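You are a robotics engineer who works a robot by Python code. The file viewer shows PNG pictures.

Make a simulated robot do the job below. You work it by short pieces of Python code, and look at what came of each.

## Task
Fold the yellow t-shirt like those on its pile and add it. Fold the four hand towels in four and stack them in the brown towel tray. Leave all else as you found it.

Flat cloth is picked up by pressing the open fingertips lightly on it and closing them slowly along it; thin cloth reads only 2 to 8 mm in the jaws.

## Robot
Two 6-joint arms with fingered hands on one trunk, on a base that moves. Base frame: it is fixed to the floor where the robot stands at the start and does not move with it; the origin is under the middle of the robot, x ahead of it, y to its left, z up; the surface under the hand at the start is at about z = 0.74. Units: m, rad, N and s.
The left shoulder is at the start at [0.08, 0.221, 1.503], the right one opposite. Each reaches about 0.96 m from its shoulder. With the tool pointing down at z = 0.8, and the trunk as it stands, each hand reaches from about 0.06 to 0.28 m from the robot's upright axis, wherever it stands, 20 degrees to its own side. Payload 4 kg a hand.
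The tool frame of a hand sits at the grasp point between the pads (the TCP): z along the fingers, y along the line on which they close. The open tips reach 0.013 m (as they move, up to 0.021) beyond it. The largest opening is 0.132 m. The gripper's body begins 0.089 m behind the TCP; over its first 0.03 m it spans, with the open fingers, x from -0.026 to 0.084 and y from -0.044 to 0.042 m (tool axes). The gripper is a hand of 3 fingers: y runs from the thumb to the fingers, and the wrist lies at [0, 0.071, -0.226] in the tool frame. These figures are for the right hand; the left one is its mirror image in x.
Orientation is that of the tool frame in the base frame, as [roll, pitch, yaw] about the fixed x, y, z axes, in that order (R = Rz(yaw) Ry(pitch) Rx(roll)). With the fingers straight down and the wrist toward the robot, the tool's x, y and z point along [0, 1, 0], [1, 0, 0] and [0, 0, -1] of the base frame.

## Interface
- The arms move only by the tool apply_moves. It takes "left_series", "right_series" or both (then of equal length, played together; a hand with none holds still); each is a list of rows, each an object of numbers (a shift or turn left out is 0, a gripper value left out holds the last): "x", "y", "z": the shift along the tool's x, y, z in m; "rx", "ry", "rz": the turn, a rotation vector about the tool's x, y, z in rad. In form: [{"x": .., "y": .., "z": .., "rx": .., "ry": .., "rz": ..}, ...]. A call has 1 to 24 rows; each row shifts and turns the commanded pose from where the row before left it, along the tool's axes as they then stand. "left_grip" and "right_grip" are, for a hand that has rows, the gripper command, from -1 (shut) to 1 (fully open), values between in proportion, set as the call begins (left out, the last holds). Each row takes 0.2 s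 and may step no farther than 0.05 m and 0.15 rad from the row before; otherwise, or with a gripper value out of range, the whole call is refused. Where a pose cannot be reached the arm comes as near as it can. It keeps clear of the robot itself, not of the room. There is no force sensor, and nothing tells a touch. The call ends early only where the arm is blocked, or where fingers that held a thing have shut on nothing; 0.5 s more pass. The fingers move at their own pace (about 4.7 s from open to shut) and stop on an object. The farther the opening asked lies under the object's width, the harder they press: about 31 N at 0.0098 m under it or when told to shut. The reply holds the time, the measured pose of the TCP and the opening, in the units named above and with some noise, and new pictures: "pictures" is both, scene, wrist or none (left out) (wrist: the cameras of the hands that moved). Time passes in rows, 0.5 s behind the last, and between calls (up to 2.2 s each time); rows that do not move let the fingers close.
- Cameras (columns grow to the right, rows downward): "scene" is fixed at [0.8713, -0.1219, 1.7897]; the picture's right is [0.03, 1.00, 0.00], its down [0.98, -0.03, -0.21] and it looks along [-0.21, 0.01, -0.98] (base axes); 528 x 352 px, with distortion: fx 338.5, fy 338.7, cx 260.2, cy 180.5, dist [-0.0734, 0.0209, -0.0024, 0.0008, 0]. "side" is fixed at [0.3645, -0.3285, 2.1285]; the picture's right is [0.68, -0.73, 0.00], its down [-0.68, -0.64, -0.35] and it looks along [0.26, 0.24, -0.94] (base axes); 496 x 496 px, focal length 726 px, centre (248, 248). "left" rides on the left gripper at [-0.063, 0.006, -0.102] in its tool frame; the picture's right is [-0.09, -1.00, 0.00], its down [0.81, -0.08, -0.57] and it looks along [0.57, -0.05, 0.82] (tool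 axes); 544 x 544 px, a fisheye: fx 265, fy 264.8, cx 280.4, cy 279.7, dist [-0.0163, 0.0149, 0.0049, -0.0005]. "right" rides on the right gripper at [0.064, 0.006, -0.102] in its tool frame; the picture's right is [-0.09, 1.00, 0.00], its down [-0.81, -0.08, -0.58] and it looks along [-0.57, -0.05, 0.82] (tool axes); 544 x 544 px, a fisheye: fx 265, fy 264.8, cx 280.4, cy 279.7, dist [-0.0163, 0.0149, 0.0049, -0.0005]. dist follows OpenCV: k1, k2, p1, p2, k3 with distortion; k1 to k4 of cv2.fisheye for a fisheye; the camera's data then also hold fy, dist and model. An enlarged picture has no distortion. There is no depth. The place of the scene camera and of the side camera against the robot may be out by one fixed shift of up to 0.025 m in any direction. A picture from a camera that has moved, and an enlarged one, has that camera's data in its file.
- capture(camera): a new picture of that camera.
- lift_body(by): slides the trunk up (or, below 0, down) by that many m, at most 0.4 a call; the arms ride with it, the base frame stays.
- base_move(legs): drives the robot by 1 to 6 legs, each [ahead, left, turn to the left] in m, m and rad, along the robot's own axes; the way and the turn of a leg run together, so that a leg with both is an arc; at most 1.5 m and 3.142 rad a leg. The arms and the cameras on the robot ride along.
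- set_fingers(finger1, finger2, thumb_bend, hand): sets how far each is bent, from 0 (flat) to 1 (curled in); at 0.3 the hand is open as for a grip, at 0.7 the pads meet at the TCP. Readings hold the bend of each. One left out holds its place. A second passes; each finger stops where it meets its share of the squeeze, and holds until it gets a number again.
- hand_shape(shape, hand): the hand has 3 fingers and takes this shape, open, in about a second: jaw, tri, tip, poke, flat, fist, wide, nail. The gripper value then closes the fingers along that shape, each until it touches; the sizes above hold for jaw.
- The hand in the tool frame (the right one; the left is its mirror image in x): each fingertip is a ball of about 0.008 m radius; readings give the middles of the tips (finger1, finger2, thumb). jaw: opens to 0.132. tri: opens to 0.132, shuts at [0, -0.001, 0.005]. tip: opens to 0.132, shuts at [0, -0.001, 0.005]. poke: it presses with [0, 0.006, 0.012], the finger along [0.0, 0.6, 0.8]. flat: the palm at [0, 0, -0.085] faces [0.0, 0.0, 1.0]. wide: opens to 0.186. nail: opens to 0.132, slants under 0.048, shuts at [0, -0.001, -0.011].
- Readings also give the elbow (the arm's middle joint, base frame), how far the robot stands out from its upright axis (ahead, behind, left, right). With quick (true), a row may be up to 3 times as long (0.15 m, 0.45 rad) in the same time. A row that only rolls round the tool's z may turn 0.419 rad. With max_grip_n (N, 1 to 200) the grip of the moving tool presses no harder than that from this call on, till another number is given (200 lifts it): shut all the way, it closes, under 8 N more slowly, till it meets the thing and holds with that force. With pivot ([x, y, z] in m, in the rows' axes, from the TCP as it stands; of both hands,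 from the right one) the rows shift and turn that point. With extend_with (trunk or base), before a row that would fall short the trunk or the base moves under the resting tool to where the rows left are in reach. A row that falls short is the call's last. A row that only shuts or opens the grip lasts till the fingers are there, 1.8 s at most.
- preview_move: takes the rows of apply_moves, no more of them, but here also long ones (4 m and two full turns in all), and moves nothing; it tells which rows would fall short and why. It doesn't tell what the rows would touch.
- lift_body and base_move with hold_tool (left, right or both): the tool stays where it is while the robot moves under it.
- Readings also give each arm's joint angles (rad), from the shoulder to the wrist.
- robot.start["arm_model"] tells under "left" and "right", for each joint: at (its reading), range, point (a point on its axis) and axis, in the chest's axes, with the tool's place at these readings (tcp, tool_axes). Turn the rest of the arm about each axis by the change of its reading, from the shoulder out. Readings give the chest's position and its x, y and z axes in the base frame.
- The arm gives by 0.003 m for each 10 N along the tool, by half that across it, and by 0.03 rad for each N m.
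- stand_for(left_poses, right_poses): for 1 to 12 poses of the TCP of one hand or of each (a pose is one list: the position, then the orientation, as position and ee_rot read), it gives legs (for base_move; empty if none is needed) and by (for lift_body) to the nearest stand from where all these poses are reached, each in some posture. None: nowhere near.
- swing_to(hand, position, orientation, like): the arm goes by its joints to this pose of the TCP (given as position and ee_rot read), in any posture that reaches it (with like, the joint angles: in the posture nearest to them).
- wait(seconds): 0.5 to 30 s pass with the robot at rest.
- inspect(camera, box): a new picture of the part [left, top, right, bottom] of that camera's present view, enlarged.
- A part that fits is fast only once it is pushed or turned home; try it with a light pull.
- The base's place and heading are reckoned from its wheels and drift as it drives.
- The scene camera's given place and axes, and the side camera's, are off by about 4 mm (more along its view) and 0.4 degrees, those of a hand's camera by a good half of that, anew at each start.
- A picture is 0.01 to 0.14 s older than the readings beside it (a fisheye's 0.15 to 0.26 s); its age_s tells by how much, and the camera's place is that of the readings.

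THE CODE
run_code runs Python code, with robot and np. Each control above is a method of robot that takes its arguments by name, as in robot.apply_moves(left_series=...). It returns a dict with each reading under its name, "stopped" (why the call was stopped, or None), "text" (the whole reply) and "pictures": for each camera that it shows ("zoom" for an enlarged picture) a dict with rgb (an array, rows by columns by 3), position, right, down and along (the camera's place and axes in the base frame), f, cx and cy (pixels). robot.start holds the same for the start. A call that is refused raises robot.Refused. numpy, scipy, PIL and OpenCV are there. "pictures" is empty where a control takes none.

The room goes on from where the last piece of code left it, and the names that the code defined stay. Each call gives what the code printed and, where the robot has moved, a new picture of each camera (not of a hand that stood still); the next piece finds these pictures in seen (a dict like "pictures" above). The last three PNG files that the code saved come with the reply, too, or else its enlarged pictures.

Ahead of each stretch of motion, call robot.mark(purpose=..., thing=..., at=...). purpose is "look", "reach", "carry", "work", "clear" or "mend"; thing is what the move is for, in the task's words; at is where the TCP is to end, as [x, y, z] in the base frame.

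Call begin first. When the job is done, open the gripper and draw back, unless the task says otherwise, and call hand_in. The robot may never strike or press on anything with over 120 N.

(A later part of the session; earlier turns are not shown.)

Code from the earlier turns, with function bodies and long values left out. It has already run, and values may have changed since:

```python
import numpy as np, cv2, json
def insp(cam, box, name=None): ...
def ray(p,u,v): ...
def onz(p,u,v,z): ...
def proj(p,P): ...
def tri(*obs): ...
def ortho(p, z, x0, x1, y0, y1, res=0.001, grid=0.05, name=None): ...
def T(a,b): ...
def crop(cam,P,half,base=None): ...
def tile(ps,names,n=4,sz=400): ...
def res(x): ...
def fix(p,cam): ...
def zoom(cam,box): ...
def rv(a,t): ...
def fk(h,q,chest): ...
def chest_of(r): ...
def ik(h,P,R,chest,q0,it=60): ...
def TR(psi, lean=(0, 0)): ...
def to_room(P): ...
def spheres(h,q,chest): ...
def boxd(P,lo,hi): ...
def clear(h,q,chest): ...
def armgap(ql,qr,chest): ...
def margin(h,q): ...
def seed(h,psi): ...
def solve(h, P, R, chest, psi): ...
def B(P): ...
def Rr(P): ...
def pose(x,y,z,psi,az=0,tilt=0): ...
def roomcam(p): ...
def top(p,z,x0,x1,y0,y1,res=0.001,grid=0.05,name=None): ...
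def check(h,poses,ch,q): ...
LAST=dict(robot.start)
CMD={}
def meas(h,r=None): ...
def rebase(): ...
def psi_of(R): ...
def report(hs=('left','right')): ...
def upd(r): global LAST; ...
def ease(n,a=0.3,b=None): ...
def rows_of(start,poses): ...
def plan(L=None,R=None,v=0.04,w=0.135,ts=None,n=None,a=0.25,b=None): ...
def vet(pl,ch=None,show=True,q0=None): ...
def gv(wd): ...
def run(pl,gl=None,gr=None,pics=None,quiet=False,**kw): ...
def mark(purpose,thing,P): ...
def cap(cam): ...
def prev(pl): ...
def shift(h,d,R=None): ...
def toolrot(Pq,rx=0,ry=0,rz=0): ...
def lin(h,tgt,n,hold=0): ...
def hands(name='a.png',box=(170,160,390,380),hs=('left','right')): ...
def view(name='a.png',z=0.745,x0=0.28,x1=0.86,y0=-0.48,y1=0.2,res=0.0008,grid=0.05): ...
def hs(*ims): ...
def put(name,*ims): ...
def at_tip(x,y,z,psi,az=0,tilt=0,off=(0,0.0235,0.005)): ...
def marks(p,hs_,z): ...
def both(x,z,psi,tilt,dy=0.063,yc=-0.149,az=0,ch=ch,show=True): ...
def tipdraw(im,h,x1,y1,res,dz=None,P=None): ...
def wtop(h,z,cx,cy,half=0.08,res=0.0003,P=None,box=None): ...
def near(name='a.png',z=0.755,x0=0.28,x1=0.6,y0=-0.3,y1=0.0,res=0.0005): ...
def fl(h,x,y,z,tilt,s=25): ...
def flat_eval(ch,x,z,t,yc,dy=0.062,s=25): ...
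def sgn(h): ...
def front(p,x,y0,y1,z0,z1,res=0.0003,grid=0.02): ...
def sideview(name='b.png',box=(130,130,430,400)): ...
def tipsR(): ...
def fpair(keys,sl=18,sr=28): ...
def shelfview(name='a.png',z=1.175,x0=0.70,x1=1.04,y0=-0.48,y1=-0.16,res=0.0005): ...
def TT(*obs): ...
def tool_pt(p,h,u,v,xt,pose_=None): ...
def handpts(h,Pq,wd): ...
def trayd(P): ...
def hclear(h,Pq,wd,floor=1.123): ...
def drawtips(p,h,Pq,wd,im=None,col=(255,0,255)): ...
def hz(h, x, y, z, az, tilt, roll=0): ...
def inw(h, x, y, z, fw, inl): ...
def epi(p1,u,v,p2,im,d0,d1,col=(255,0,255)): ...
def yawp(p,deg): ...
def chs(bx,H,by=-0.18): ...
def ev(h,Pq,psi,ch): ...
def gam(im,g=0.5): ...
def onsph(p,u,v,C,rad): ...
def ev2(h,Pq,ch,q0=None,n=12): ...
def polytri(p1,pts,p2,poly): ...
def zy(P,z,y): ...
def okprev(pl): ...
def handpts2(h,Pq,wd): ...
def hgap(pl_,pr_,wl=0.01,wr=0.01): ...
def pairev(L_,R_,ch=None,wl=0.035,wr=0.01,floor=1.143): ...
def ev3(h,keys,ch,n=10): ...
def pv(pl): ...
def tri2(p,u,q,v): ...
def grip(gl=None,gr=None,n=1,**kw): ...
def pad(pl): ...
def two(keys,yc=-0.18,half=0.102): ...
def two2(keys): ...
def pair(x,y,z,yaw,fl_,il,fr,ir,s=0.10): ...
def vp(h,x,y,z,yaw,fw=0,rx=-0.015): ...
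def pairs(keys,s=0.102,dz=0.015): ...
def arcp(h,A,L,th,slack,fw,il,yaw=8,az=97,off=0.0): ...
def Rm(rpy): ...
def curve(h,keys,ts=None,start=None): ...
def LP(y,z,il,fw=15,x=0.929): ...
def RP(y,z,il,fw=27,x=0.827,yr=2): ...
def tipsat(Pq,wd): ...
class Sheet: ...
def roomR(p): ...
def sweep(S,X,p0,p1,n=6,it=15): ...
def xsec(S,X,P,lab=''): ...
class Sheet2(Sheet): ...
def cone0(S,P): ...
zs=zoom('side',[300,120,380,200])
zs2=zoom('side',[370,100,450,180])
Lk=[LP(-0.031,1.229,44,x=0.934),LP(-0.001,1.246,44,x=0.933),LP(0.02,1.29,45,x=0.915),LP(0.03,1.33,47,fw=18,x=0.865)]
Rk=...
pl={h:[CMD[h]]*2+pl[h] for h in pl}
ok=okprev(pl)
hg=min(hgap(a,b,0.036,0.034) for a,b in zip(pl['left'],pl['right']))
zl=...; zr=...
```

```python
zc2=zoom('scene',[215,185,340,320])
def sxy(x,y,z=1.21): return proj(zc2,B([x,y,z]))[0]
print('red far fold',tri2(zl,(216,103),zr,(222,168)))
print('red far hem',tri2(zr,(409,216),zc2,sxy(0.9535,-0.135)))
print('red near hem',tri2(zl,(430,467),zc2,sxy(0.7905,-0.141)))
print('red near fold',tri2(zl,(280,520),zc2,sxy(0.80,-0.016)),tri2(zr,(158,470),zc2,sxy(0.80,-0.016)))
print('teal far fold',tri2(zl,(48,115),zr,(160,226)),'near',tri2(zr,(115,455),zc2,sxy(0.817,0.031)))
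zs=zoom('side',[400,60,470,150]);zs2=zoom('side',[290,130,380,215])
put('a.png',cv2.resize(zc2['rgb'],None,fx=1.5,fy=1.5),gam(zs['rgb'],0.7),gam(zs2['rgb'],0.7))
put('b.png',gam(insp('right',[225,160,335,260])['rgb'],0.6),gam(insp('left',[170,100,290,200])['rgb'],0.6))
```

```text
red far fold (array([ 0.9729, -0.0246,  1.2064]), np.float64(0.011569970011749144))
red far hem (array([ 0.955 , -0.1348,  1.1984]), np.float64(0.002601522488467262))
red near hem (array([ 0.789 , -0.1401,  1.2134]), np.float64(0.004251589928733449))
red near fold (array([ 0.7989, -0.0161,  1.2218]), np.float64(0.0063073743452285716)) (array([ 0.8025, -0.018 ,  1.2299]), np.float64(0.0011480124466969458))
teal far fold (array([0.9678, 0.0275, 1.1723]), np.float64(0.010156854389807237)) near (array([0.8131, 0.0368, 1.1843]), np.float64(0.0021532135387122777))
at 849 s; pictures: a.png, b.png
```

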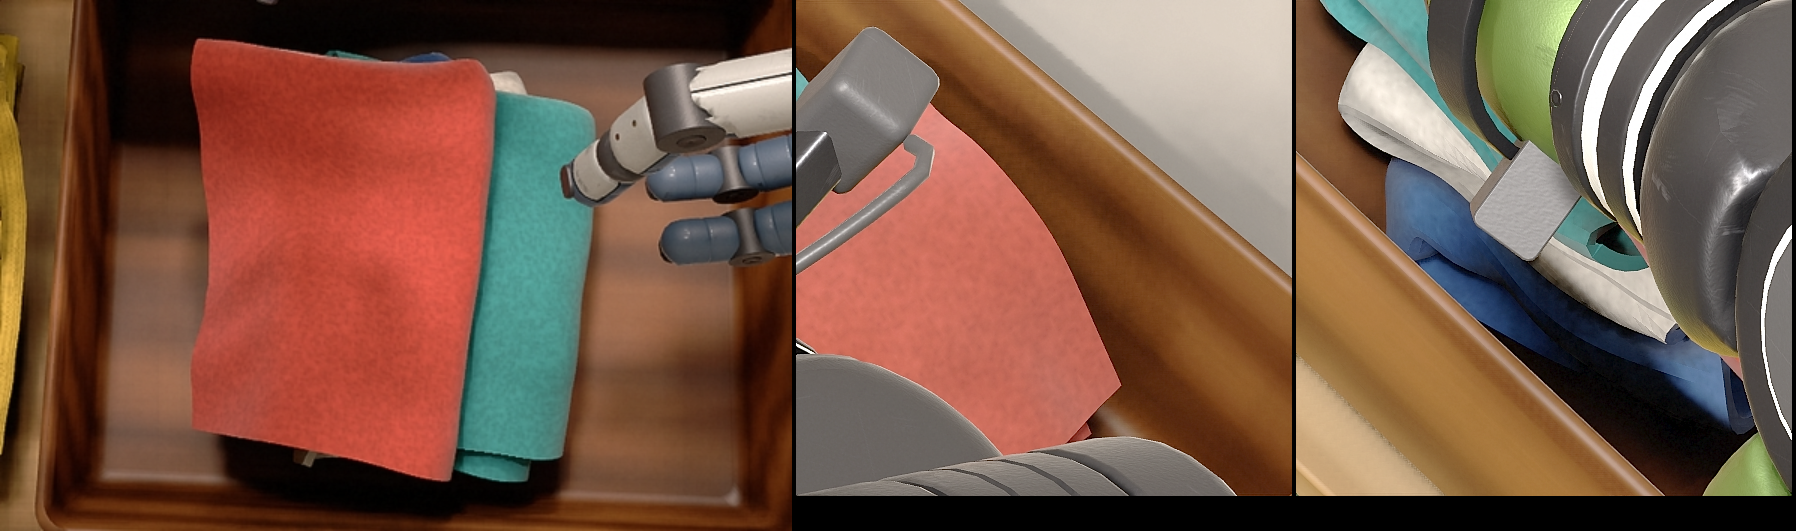

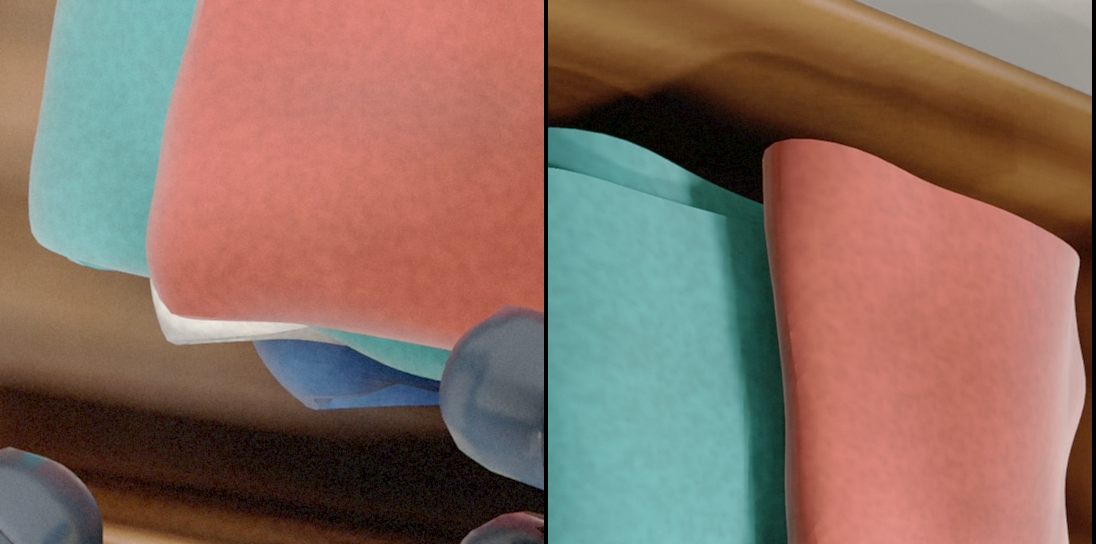

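```python
ch=chest_of(LAST)
for il in(50,55,60,65):
    for fw,yw in[(10,5),(4,0)]:
        G=yawp(inw('left',0.872,-0.031,1.221,fw,il),yw);E=(G[0]+B([0,0.03,0.008]),G[1])
        print(il,fw,ev3('left',[G],ch),hclear('left',G,0.034,1.19),'| end',ev3('left',[G,E],ch)[:36],hclear('left',E,0.034,1.19),tipsat(G,0.034)[:,1:].tolist())
```

```text
50 10 e0.000 m0.33 (path 0.28) c0.009 q[ 0.9   1.61 -1.67  1.78] {'tray': 0.0473, 'floor': -0.0011} | end e0.000 m0.29 (path 0.28) c0.030 q[ 0 {'tray': 0.0392, 'floor': 0.0069} [[-0.0195, 1.1969], [-0.0174, 1.2011], [-0.051, 1.2381]]
50 4 e0.000 m0.25 (path 0.25) c0.019 q[ 0.6   1.61 -1.76  1.73] {'tray': 0.0489, 'floor': -0.0001} | end e0.000 m0.21 (path 0.21) c0.037 q[ 0 {'tray': 0.0386, 'floor': 0.0079} [[-0.0188, 1.1979], [-0.0188, 1.1995], [-0.0508, 1.2383]]
55 10 e0.000 m0.34 (path 0.28) c0.006 q[ 0.84  1.69 -1.67  1.73] {'tray': 0.0337, 'floor': -0.0021} | end e0.000 m0.29 (path 0.28) c0.028 q[ 0 {'tray': 0.0312, 'floor': 0.0059} [[-0.0215, 1.1959], [-0.0194, 1.2001], [-0.0494, 1.2397]]
55 4 e0.000 m0.25 (path 0.25) c0.013 q[ 0.53  1.69 -1.76  1.69] {'tray': 0.0349, 'floor': -0.0011} | end e0.000 m0.20 (path 0.20) c0.031 q[ 0 {'tray': 0.0311, 'floor': 0.0069} [[-0.0208, 1.1969], [-0.0208, 1.1985], [-0.0492, 1.24]]
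60 10 e0.000 m0.33 (path 0.28) c0.004 q[ 0.78  1.78 -1.68  1.68] {'tray': 0.0199, 'floor': -0.0042} | end e0.000 m0.29 (path 0.28) c0.020 q[ 0 {'tray': 0.0226, 'floor': 0.0038} [[-0.0235, 1.1951], [-0.0215, 1.1993], [-0.0477, 1.2412]]
60 4 e0.000 m0.23 (path 0.23) c0.010 q[ 0.43  1.77 -1.77  1.62] {'tray': 0.0211, 'floor': -0.0032} | end e0.001 m0.18 (path 0.18) c0.021 q[ 0 {'tray': 0.0225, 'floor': 0.0048} [[-0.0228, 1.1961], [-0.0228, 1.1977], [-0.0475, 1.2415]]
65 10 e0.000 m0.32 (path 0.28) c0.001 q[ 0.71  1.86 -1.69  1.63] {'tray': 0.0068, 'floor': -0.0068} | end e0.000 m0.27 (path 0.27) c0.009 q[ 0 {'tray': 0.0143, 'floor': 0.0012} [[-0.0256, 1.1945], [-0.0236, 1.1987], [-0.0459, 1.2425]]
65 4 e0.001 m0.18 (path 0.18) c0.002 q[ 0.21  1.82 -1.81  1.5 ] {'tray': 0.0079, 'floor': -0.0059} | end e0.008 m0.18 (path 0.18) c0.011 q[ 0 {'tray': 0.0141, 'floor': 0.0021} [[-0.025, 1.1955], [-0.025, 1.1971], [-0.0456, 1.2428]]
at 849 s; pictures: none, as the robot has not moved
```

```python
def LQ(y,z,il=54,x=0.875): return yawp(inw('left',x,y,z,6,il),1)
pre=LQ(0.0,1.238)
pl=plan(L=[yawp(inw('left',0.868,0.018,1.28,11,51),3),pre],v=0.02);vet(pl)
if okprev(pl):
    mark('mend','red hand towel',pre)
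    run(pl,gl=0.032)
    zl=insp('left',[150,110,410,370]);zr=insp('right',[190,70,340,220]);zs=zoom('side',[310,50,420,150])
    put('a.png',gam(zl['rgb'],0.7),gam(zr['rgb'],0.8),zs['rgb'])
```

```text
left N 7 maxerr 0.000@5 margin 0.22@6 clear 0.037 trayL @6 q [ 0.19  1.24  0.52  1.68 -1.79  1.67]
armgap 0.130@0
left [0.8752 0.0002 1.2387] psi 83 err mm [0.2 0.2 0.7] rot [-0.002 -0.     0.002] w 0.0306 [0.6, 0.6, 0.61] tipz [1.2171 1.2141 1.2561]
t 851.6 chest [0.1016, -0.1788, 1.3732] stopped None
at 852 s; pictures: scene, left, side, a.png
```

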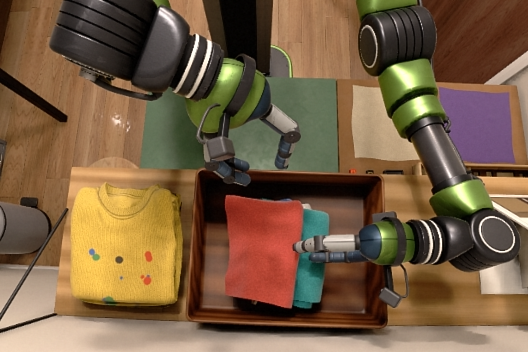

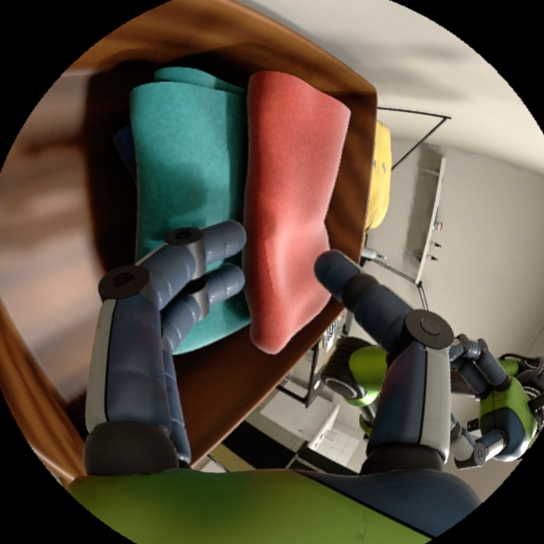

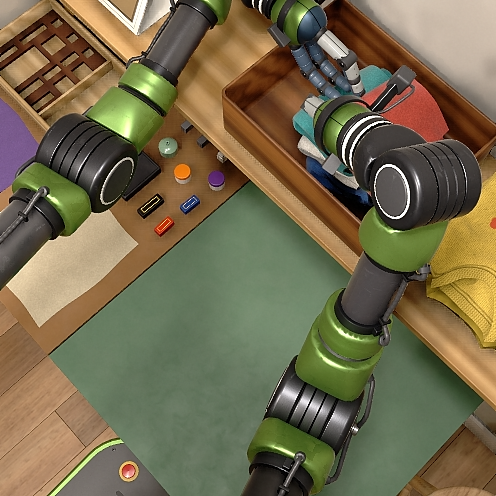

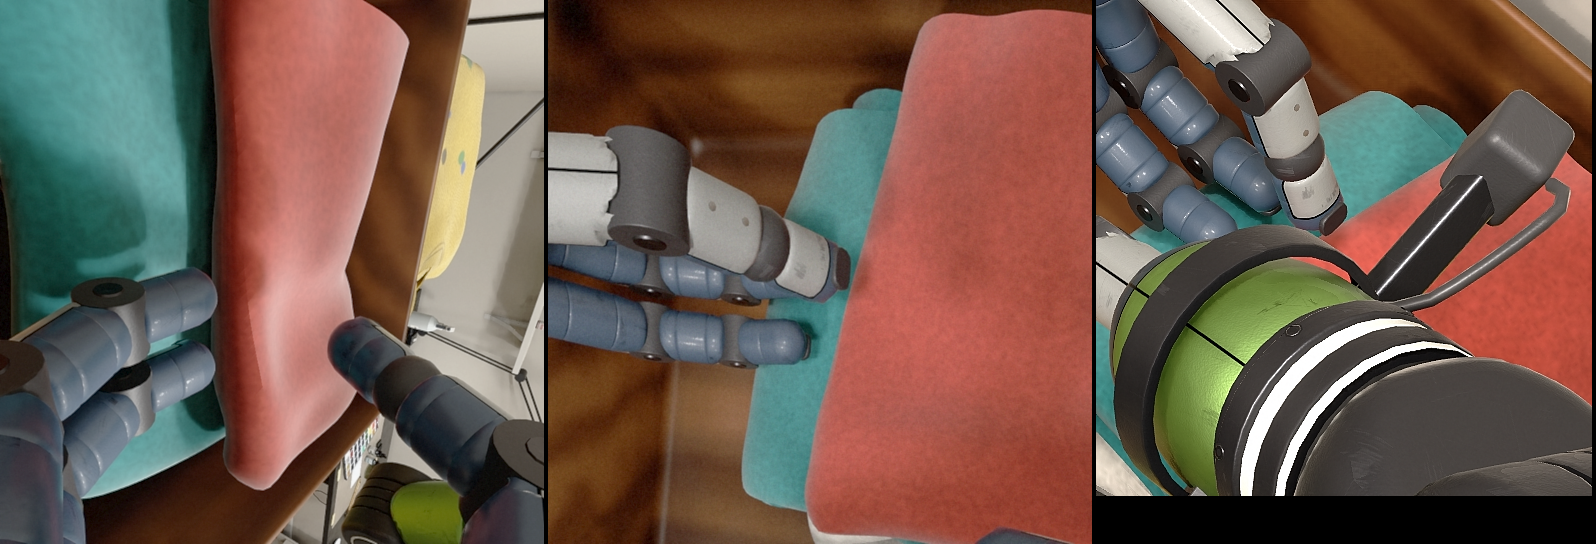

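```python
def tline(p,u1,u2,x=0.875):
    o,d1=ray(p,*u1);_,d2=ray(p,*u2);n=Rr(np.cross(d1,d2));o=Rr(o);c=n@o-n[0]*x;m=np.hypot(n[1],n[2]);s=np.sign(n[1])
    return np.array([n[1],n[2]])*s/m,c*s/m
zc2=zoom('scene',[215,185,340,320])
Ls=[tline(zl,(217,230),(222,400)),tline(zr,(327,200),(284,375)),tline(zc2,(318,140),(312,215))]
for n_,c_ in Ls:print(n_.round(3),round(c_,4),'y at z=1.20,1.21,1.22:',[round((c_-n_[1]*z)/n_[0],4) for z in(1.20,1.21,1.22)])
for r_ in(0.008,0.011,0.014):
    A_=np.array([l[0] for l in Ls]);b_=np.array([l[1]-r_ for l in Ls]);s_=np.linalg.lstsq(A_,b_,rcond=None)[0];print(r_,s_.round(4),(A_@s_-b_).round(4))
Lt=[tline(zl,(8,150),(25,290)),tline(zr,(240,210),(205,400))]
for n_,c_ in Lt:print('teal',n_.round(3),[round((c_-n_[1]*z)/n_[0],4) for z in(1.17,1.18,1.19)])
put('a.png',zc2['rgb'])
```

```text
[ 0.676 -0.737] -0.8984 y at z=1.20,1.21,1.22: [np.float64(-0.0209), np.float64(-0.01), np.float64(0.0009)]
[0.91  0.415] 0.492 y at z=1.20,1.21,1.22: [np.float64(-0.006), np.float64(-0.0105), np.float64(-0.0151)]
[0.994 0.112] 0.1169 y at z=1.20,1.21,1.22: [np.float64(-0.0177), np.float64(-0.0188), np.float64(-0.0199)]
0.008 [-0.0231  1.2105] [-0.0012 -0.0032  0.0038]
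0.011 [-0.0265  1.2113] [-0.0011 -0.003   0.0035]
0.014 [-0.0299  1.2122] [-0.001  -0.0027  0.0032]
teal [ 0.9   -0.436] [np.float64(0.0329), np.float64(0.0377), np.float64(0.0426)]
teal [0.869 0.495] [np.float64(0.0449), np.float64(0.0392), np.float64(0.0335)]
at 852 s; pictures: a.png
```

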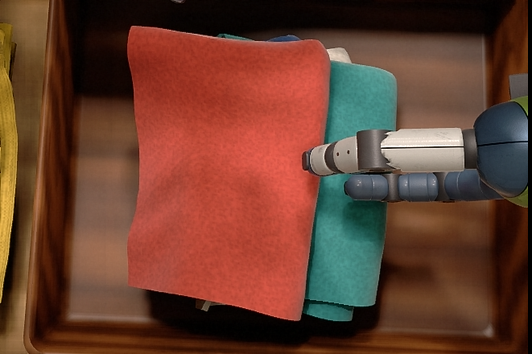

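```python
G=LQ(-0.0255,1.2165,55,0.873)
print(tipsat(G,0.025))
pl=plan(L=[LQ(-0.010,1.2195,55,0.874),G],v=0.008);vet(pl)
if okprev(pl):
    mark('mend','red hand towel',G)
    run(pl,gl=0.025)
    zl=insp('left',[170,150,390,370]);zr=insp('right',[200,80,340,220])
    put('a.png',gam(zl['rgb'],0.7),gam(zr['rgb'],0.8),zoom('scene',[215,185,340,320])['rgb'])
```

```text
[[ 0.863  -0.018   1.1957]
 [ 0.8869 -0.0176  1.1982]
 [ 0.8717 -0.0411  1.2317]]
left N 7 maxerr 0.000@5 margin 0.22@0 clear 0.011 trayF @6 q [ 0.16  1.17  0.59  1.69 -1.75  1.67]
armgap 0.167@6
left [ 0.8726 -0.0248  1.2173] psi 82 err mm [-0.4  0.7  0.8] rot [-0.001  0.003 -0.007] w 0.0254 [0.63, 0.63, 0.62] tipz [1.1996 1.1971 1.2318]
t 853.4 chest [0.1016, -0.1789, 1.3732] stopped None
at 854 s; pictures: scene, left, side, a.png
```

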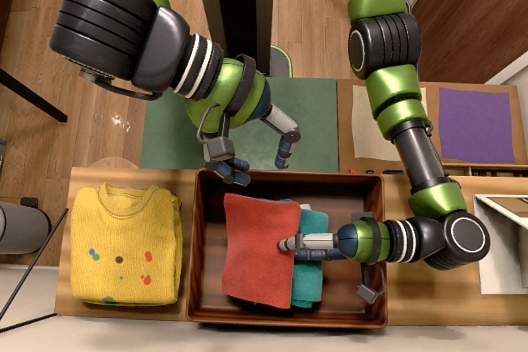

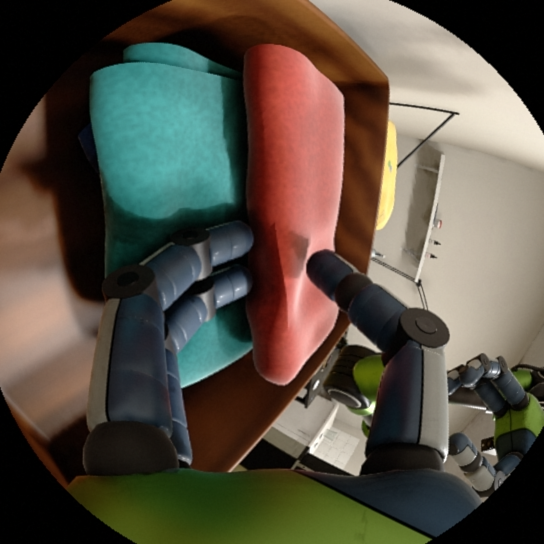

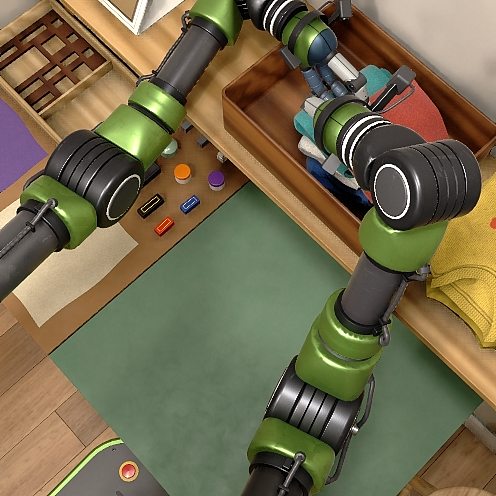

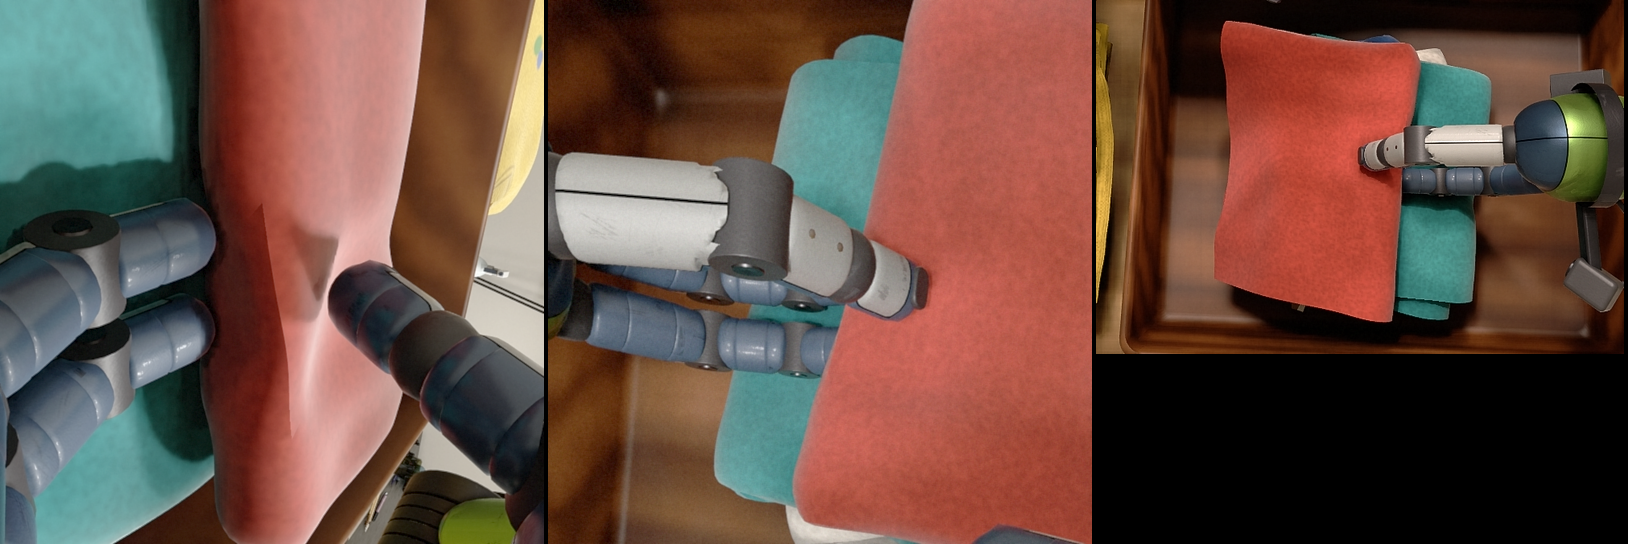

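```python
grip(gl=0.0)
zl=insp('left',[170,150,390,370]);zr=insp('right',[200,80,340,220])
put('a.png',gam(zl['rgb'],0.7),gam(zr['rgb'],0.8),zoom('scene',[215,185,340,320])['rgb'])
```

```text
left [ 0.8728 -0.0253  1.2174] psi 82 err mm [-0.2  0.2  0.9] rot [-0.001  0.002 -0.005] w 0.0 [0.71, 0.7, 0.68] tipz [1.2104 1.2074 1.2267]
t 856.2 chest [0.1016, -0.179, 1.3732] stopped None
at 856 s; pictures: scene, left, side, a.png
```

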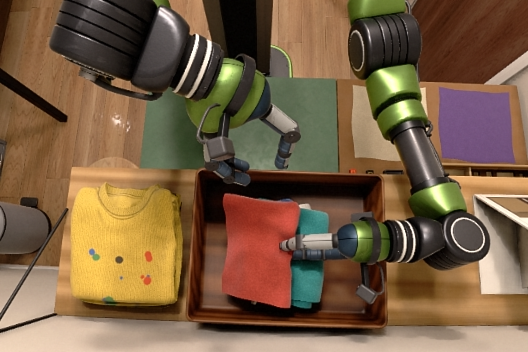

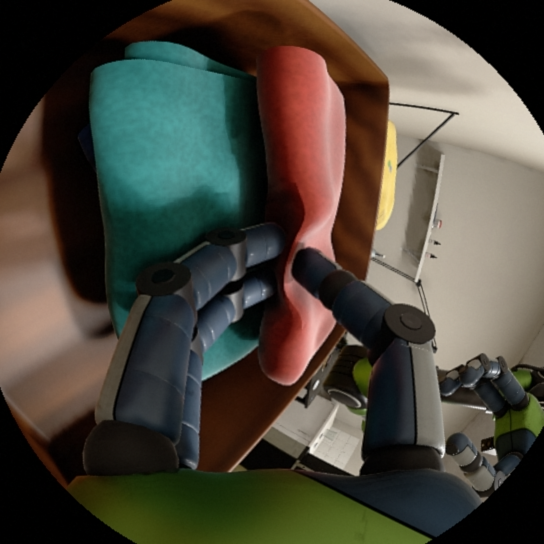

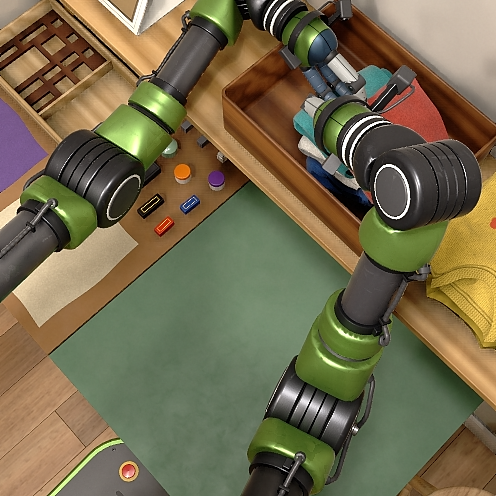

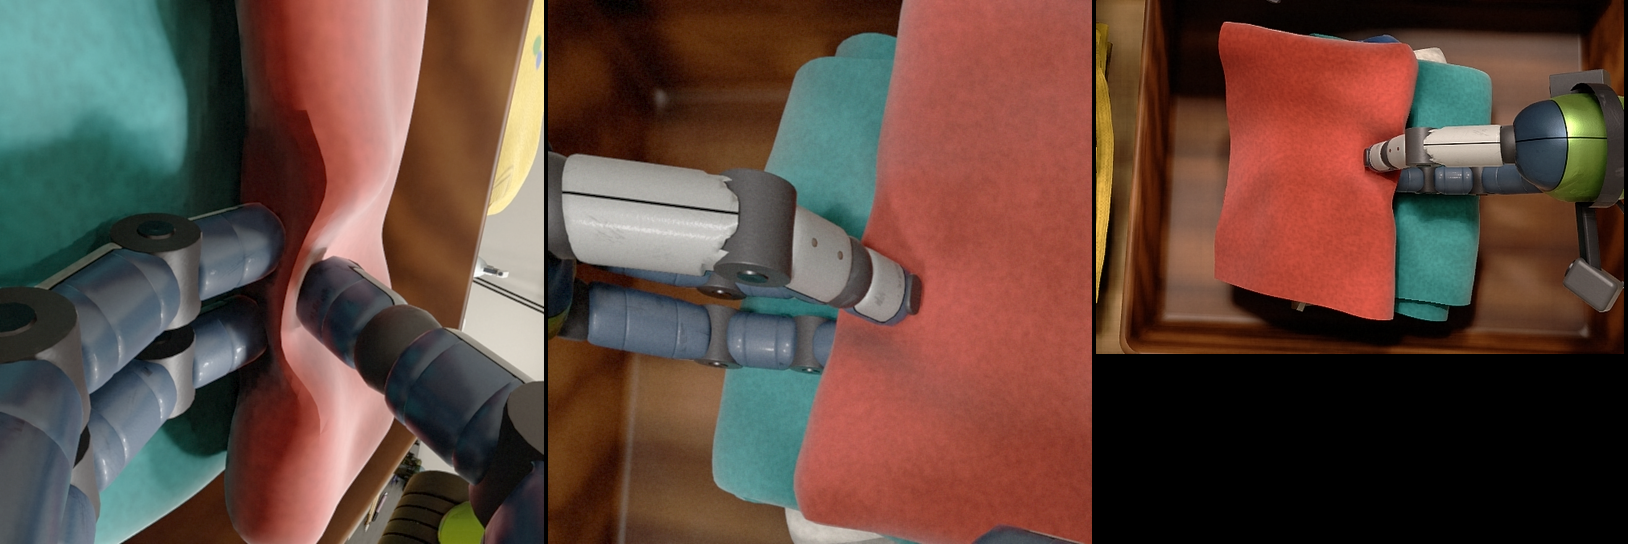

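```python
E=LQ(0.005,1.220,55,0.876)
pl=plan(L=[LQ(-0.012,1.223,55,0.8745),E],v=0.006);vet(pl)
if okprev(pl):
    mark('mend','red hand towel',E)
    run(pl)
    zl=insp('left',[170,150,390,370]);zr=insp('right',[200,50,420,250])
    put('a.png',gam(zl['rgb'],0.7),gam(zr['rgb'],0.8));zc=shelfview('b.png',z=1.21,x0=0.74,x1=1.02,y0=-0.2,y1=0.1)
```

```text
left N 8 maxerr 0.000@3 margin 0.20@7 clear 0.013 trayF @0 q [ 0.2   1.26  0.41  1.68 -1.8   1.59]
armgap 0.167@0
left [0.8761 0.0059 1.2214] psi 82 err mm [0.1 0.9 1.4] rot [-0.001  0.002 -0.007] w 0.0 [0.71, 0.7, 0.68] tipz [1.2144 1.2114 1.2307]
t 859.2 chest [0.1016, -0.1789, 1.3732] stopped None
at 860 s; pictures: scene, left, side, a.png, b.png
```

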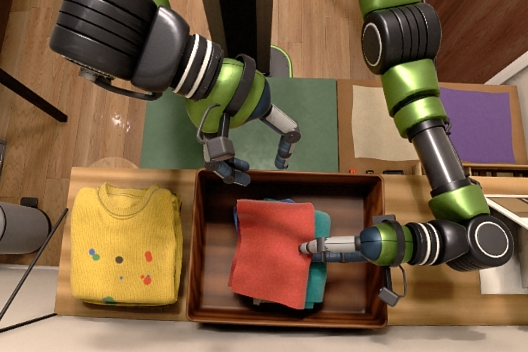

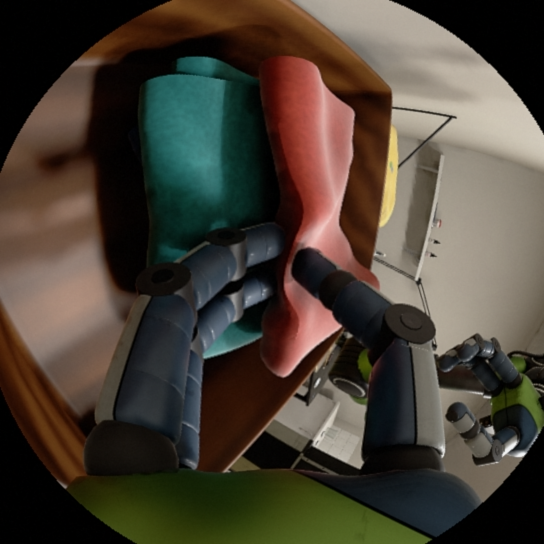

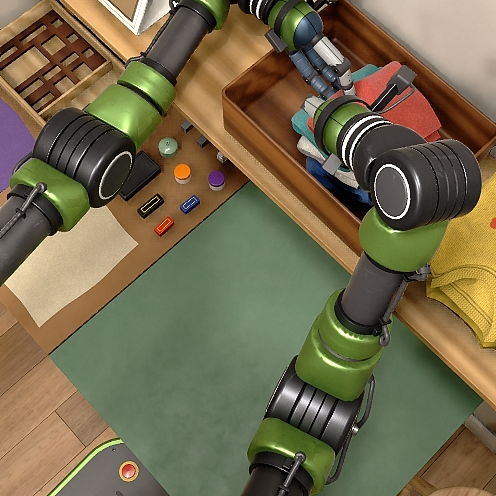

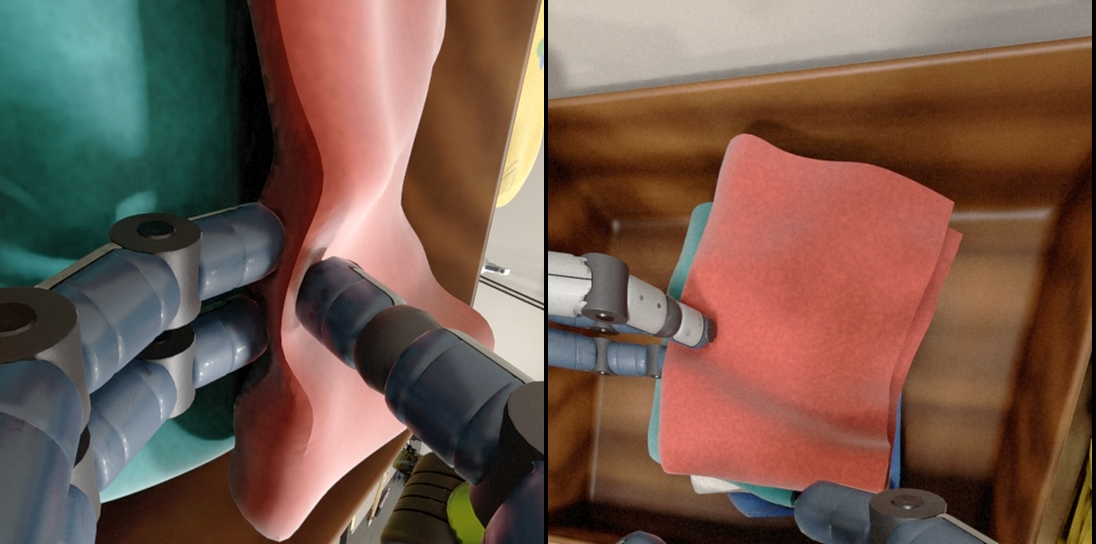

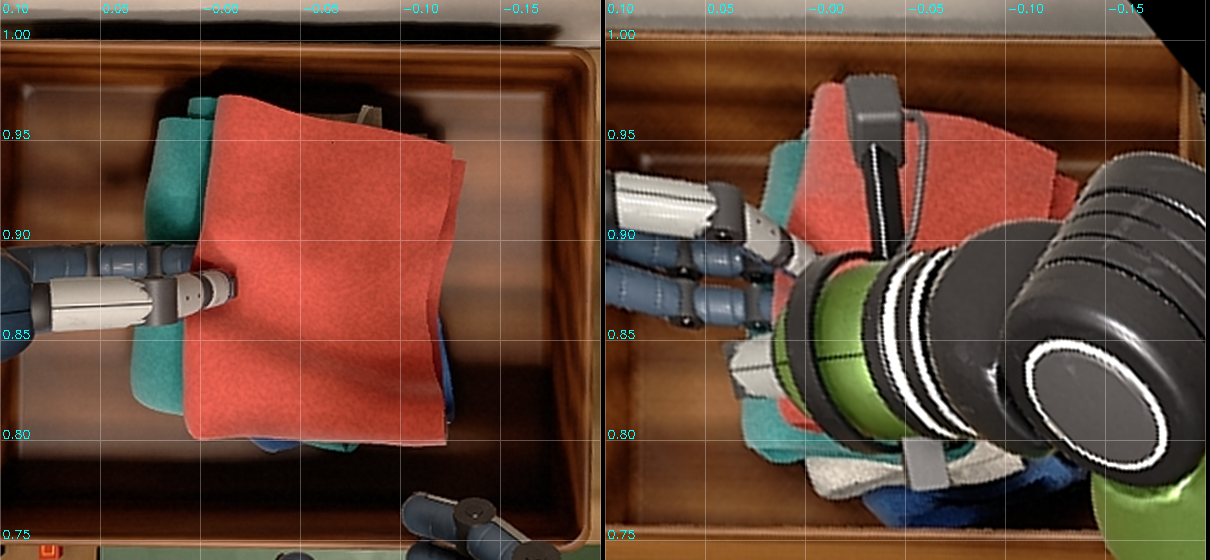

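```python
E=LQ(0.012,1.2165,55,0.877)
pl=plan(L=[E],v=0.004)
Lk=[LQ(0.03,1.222,55,0.875),yawp(inw('left',0.86,0.04,1.27,12,52),3),yawp(inw('left',0.83,0.04,1.33,19,47),5)]
if okprev(pl):
    run(pl,quiet=True)
    pl=plan(L=Lk,v=0.02,ts=np.array([1.2,3,5]));pl={'left':[CMD['left']]*3+pl['left']};vet(pl);print([hclear('left',a,0.028,1.195) for a in pl['left'][3:8]])
    if okprev(pl):
        mark('clear','red hand towel',Lk[-1])
        run(pl,gl=0.028)
        zl=insp('left',[140,80,360,300]);zr=insp('right',[200,50,420,250])
        put('a.png',gam(zl['rgb'],0.7),gam(zr['rgb'],0.8));zc=shelfview('b.png',z=1.21,x0=0.74,x1=1.02,y0=-0.2,y1=0.1)
```

```text
left N 15 maxerr 0.002@5 margin 0.16@6 clear 0.002 trayL @6 q [ 0.26  1.09  1.18  1.67 -1.76  1.95]
armgap 0.122@14
[{'tray': 0.0129, 'floor': -0.0085}, {'tray': 0.0111, 'floor': -0.0079}, {'tray': 0.0061, 'floor': -0.0056}, {'tray': 0.0038, 'floor': -0.001}, {'tray': 0.0071, 'floor': 0.0114}]
left [0.83   0.0402 1.3306] psi 76 err mm [0.  0.2 0.6] rot [-0.005  0.004 -0.   ] w 0.0286 [0.61, 0.61, 0.61] tipz [1.3157 1.3086 1.344 ]
t 865.9 chest [0.1014, -0.1787, 1.3733] stopped None
at 866 s; pictures: scene, left, side, a.png, b.png
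```

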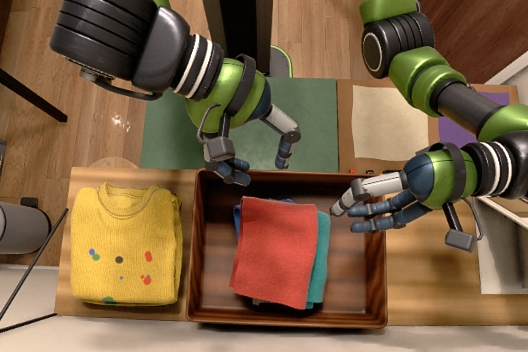

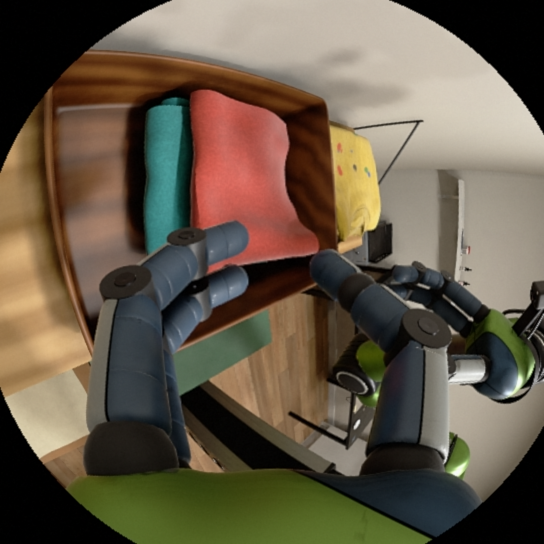

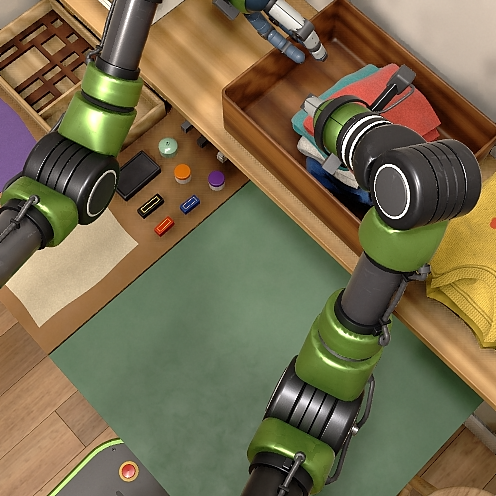

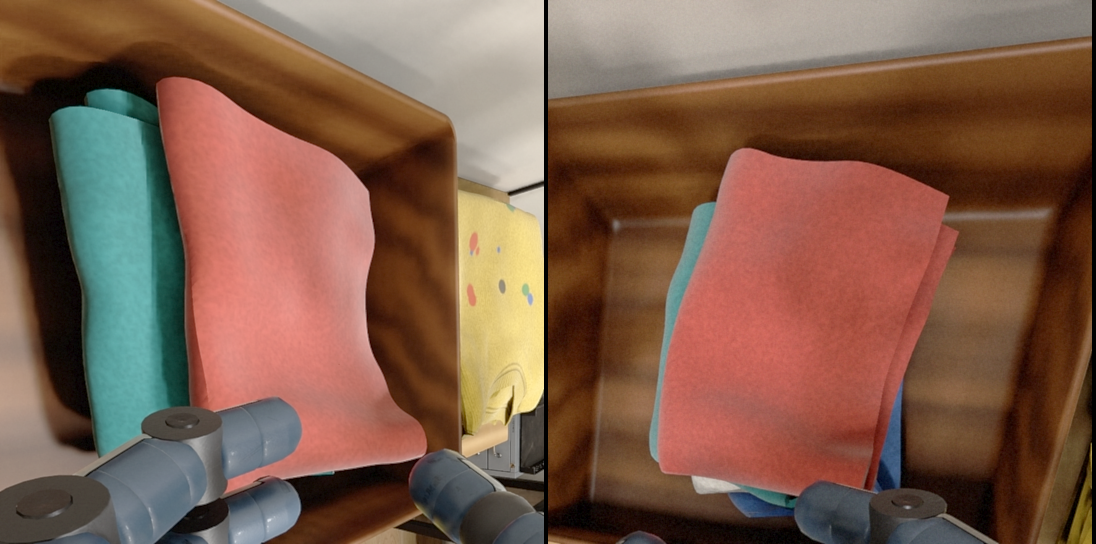

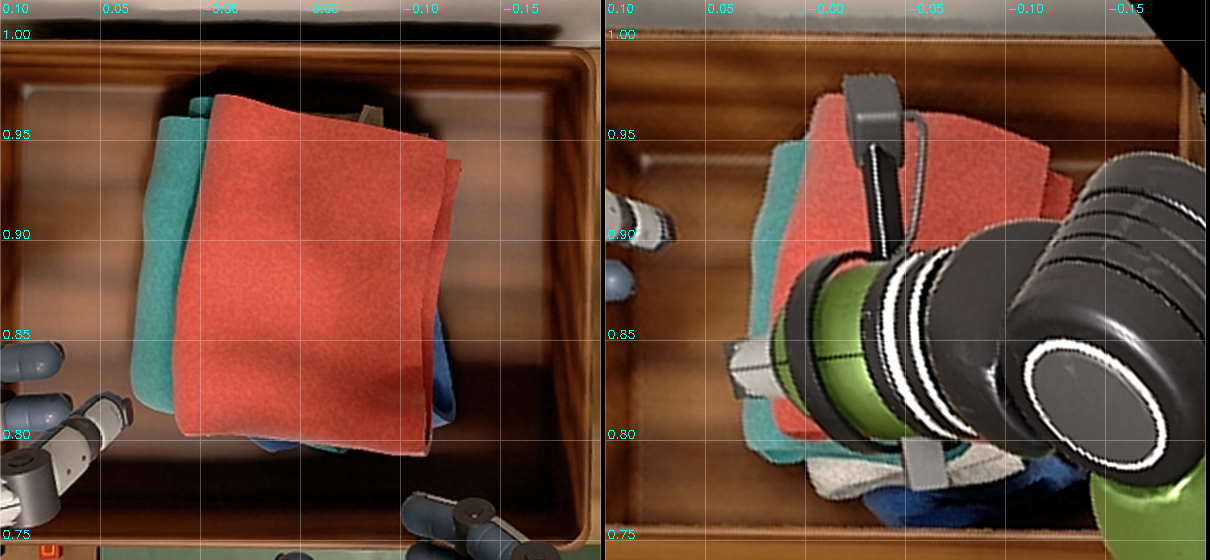

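```python
Rk=[inw('right',0.69,-0.17,1.34,31,24),inw('right',0.60,-0.30,1.27,40,30),inw('right',0.575,-0.37,1.20,46,30)]
Lk=[inw('left',0.73,0.03,1.338,26,46),inw('left',0.625,0.01,1.28,37,42),inw('left',0.585,0.02,1.20,45,34)]
pl=plan(L=Lk,R=Rk,v=0.03,ts=np.array([1,2.2,3.1]));vet(pl);ok=okprev(pl)
hg=min(hgap(a,b,0.132,0.132) for a,b in zip(pl['left'],pl['right']));ht=min(min(hclear(h,a,0.132)['tray'] for a in pl[h]) for h in pl)
print(ok,hg,ht)
if ok and hg>0.01 and ht>0.015:
    mark('clear','hand towels',Lk[-1])
    run(pl,gl=0.132,gr=0.132)
    upd(robot.wait(seconds=1.5));report()
    zs=zoom('side',[280,45,460,225]);zc=zoom('scene',[60,160,400,340])
    put('a.png',cv2.resize(gam(zs['rgb'],0.8),None,fx=1.5,fy=1.5,interpolation=cv2.INTER_CUBIC),cv2.resize(zc['rgb'],None,fx=1.5,fy=1.5,interpolation=cv2.INTER_CUBIC))
```

```text
left N 22 maxerr 0.000@20 margin 0.14@21 clear 0.035 lantern @0 q [ 0.41  0.29  2.34  1.7  -1.87  1.82]
right N 22 maxerr 0.000@20 margin 0.08@16 clear 0.114 trayF @0 q [ 0.58  0.24  2.46  1.72 -1.9   1.86]
armgap 0.121@0
True 0.042 0.0497
left [0.5853 0.0213 1.2002] psi 64 err mm [0.3 1.3 0.2] rot [-0.003  0.002 -0.005] w 0.1315 [0.3, 0.3, 0.29] tipz [1.1761 1.1592 1.2278]
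right [ 0.5741 -0.3691  1.2005] psi -67 err mm [-0.9  0.9  0.5] rot [ 0.003 -0.003 -0.001] w 0.1319 [0.3, 0.29, 0.3] tipz [1.1806 1.163  1.2242]
t 871.5 chest [0.0986, -0.1801, 1.3733] stopped None
left [0.5855 0.0211 1.2006] psi 64 err mm [0.5 1.1 0.6] rot [-0.003  0.002 -0.005] w 0.1315 [0.3, 0.3, 0.29] tipz [1.1765 1.1596 1.2282]
right [ 0.5742 -0.3692  1.1999] psi -67 err mm [-0.8  0.8 -0.1] rot [ 0.003 -0.003 -0.001] w 0.1319 [0.3, 0.29, 0.3] tipz [1.18   1.1624 1.2236]
t 873.0 chest [0.0986, -0.1802, 1.3733] stopped None
at 873 s; pictures: scene, right, left, side, a.png
```

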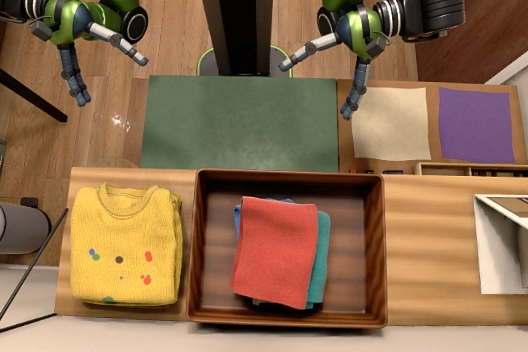

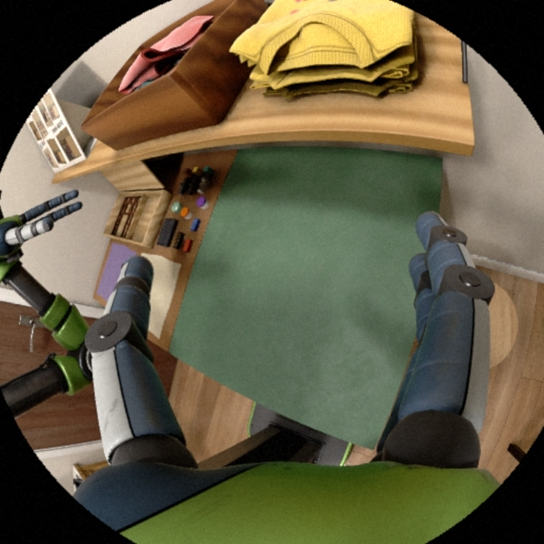

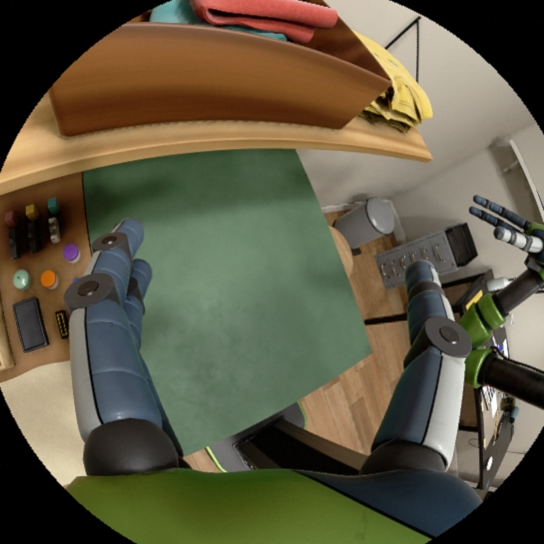

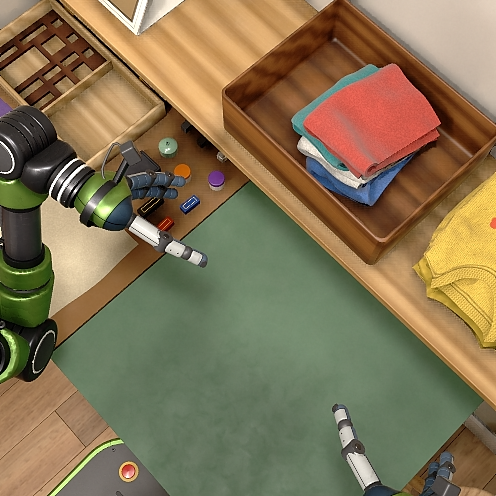

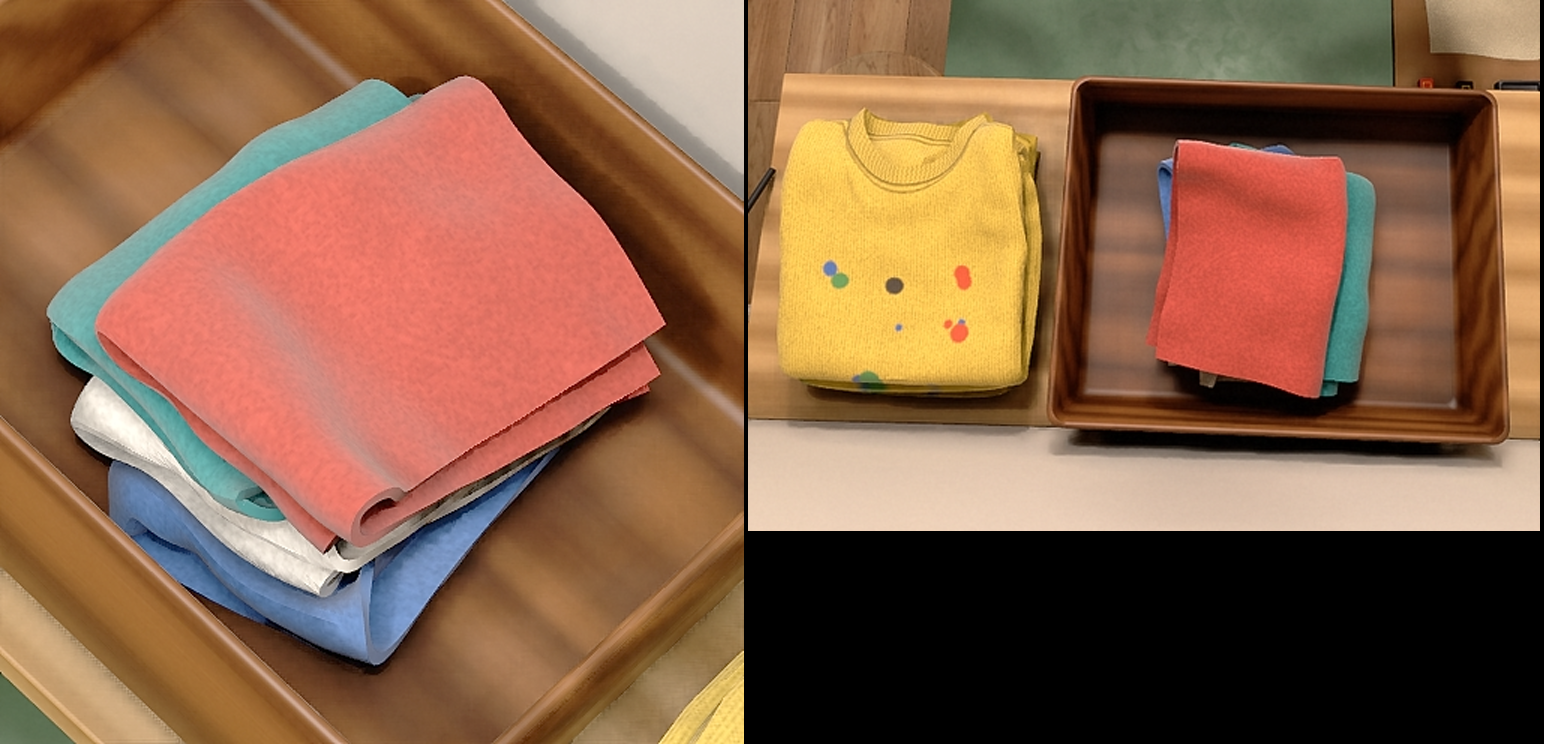

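```python
s0=robot.start['pictures'];print(list(s0))
put('a.png',s0['scene']['rgb'],cap('scene')['rgb'])
put('b.png',s0['side']['rgb'],cap('side')['rgb'])
put('c.png',gam(insp('left',[0,180,150,380])['rgb'],0.7),gam(insp('right',[90,0,430,130])['rgb'],0.8))
```

```text
['scene', 'right', 'left', 'side']
at 873 s; pictures: a.png, b.png, c.png
```

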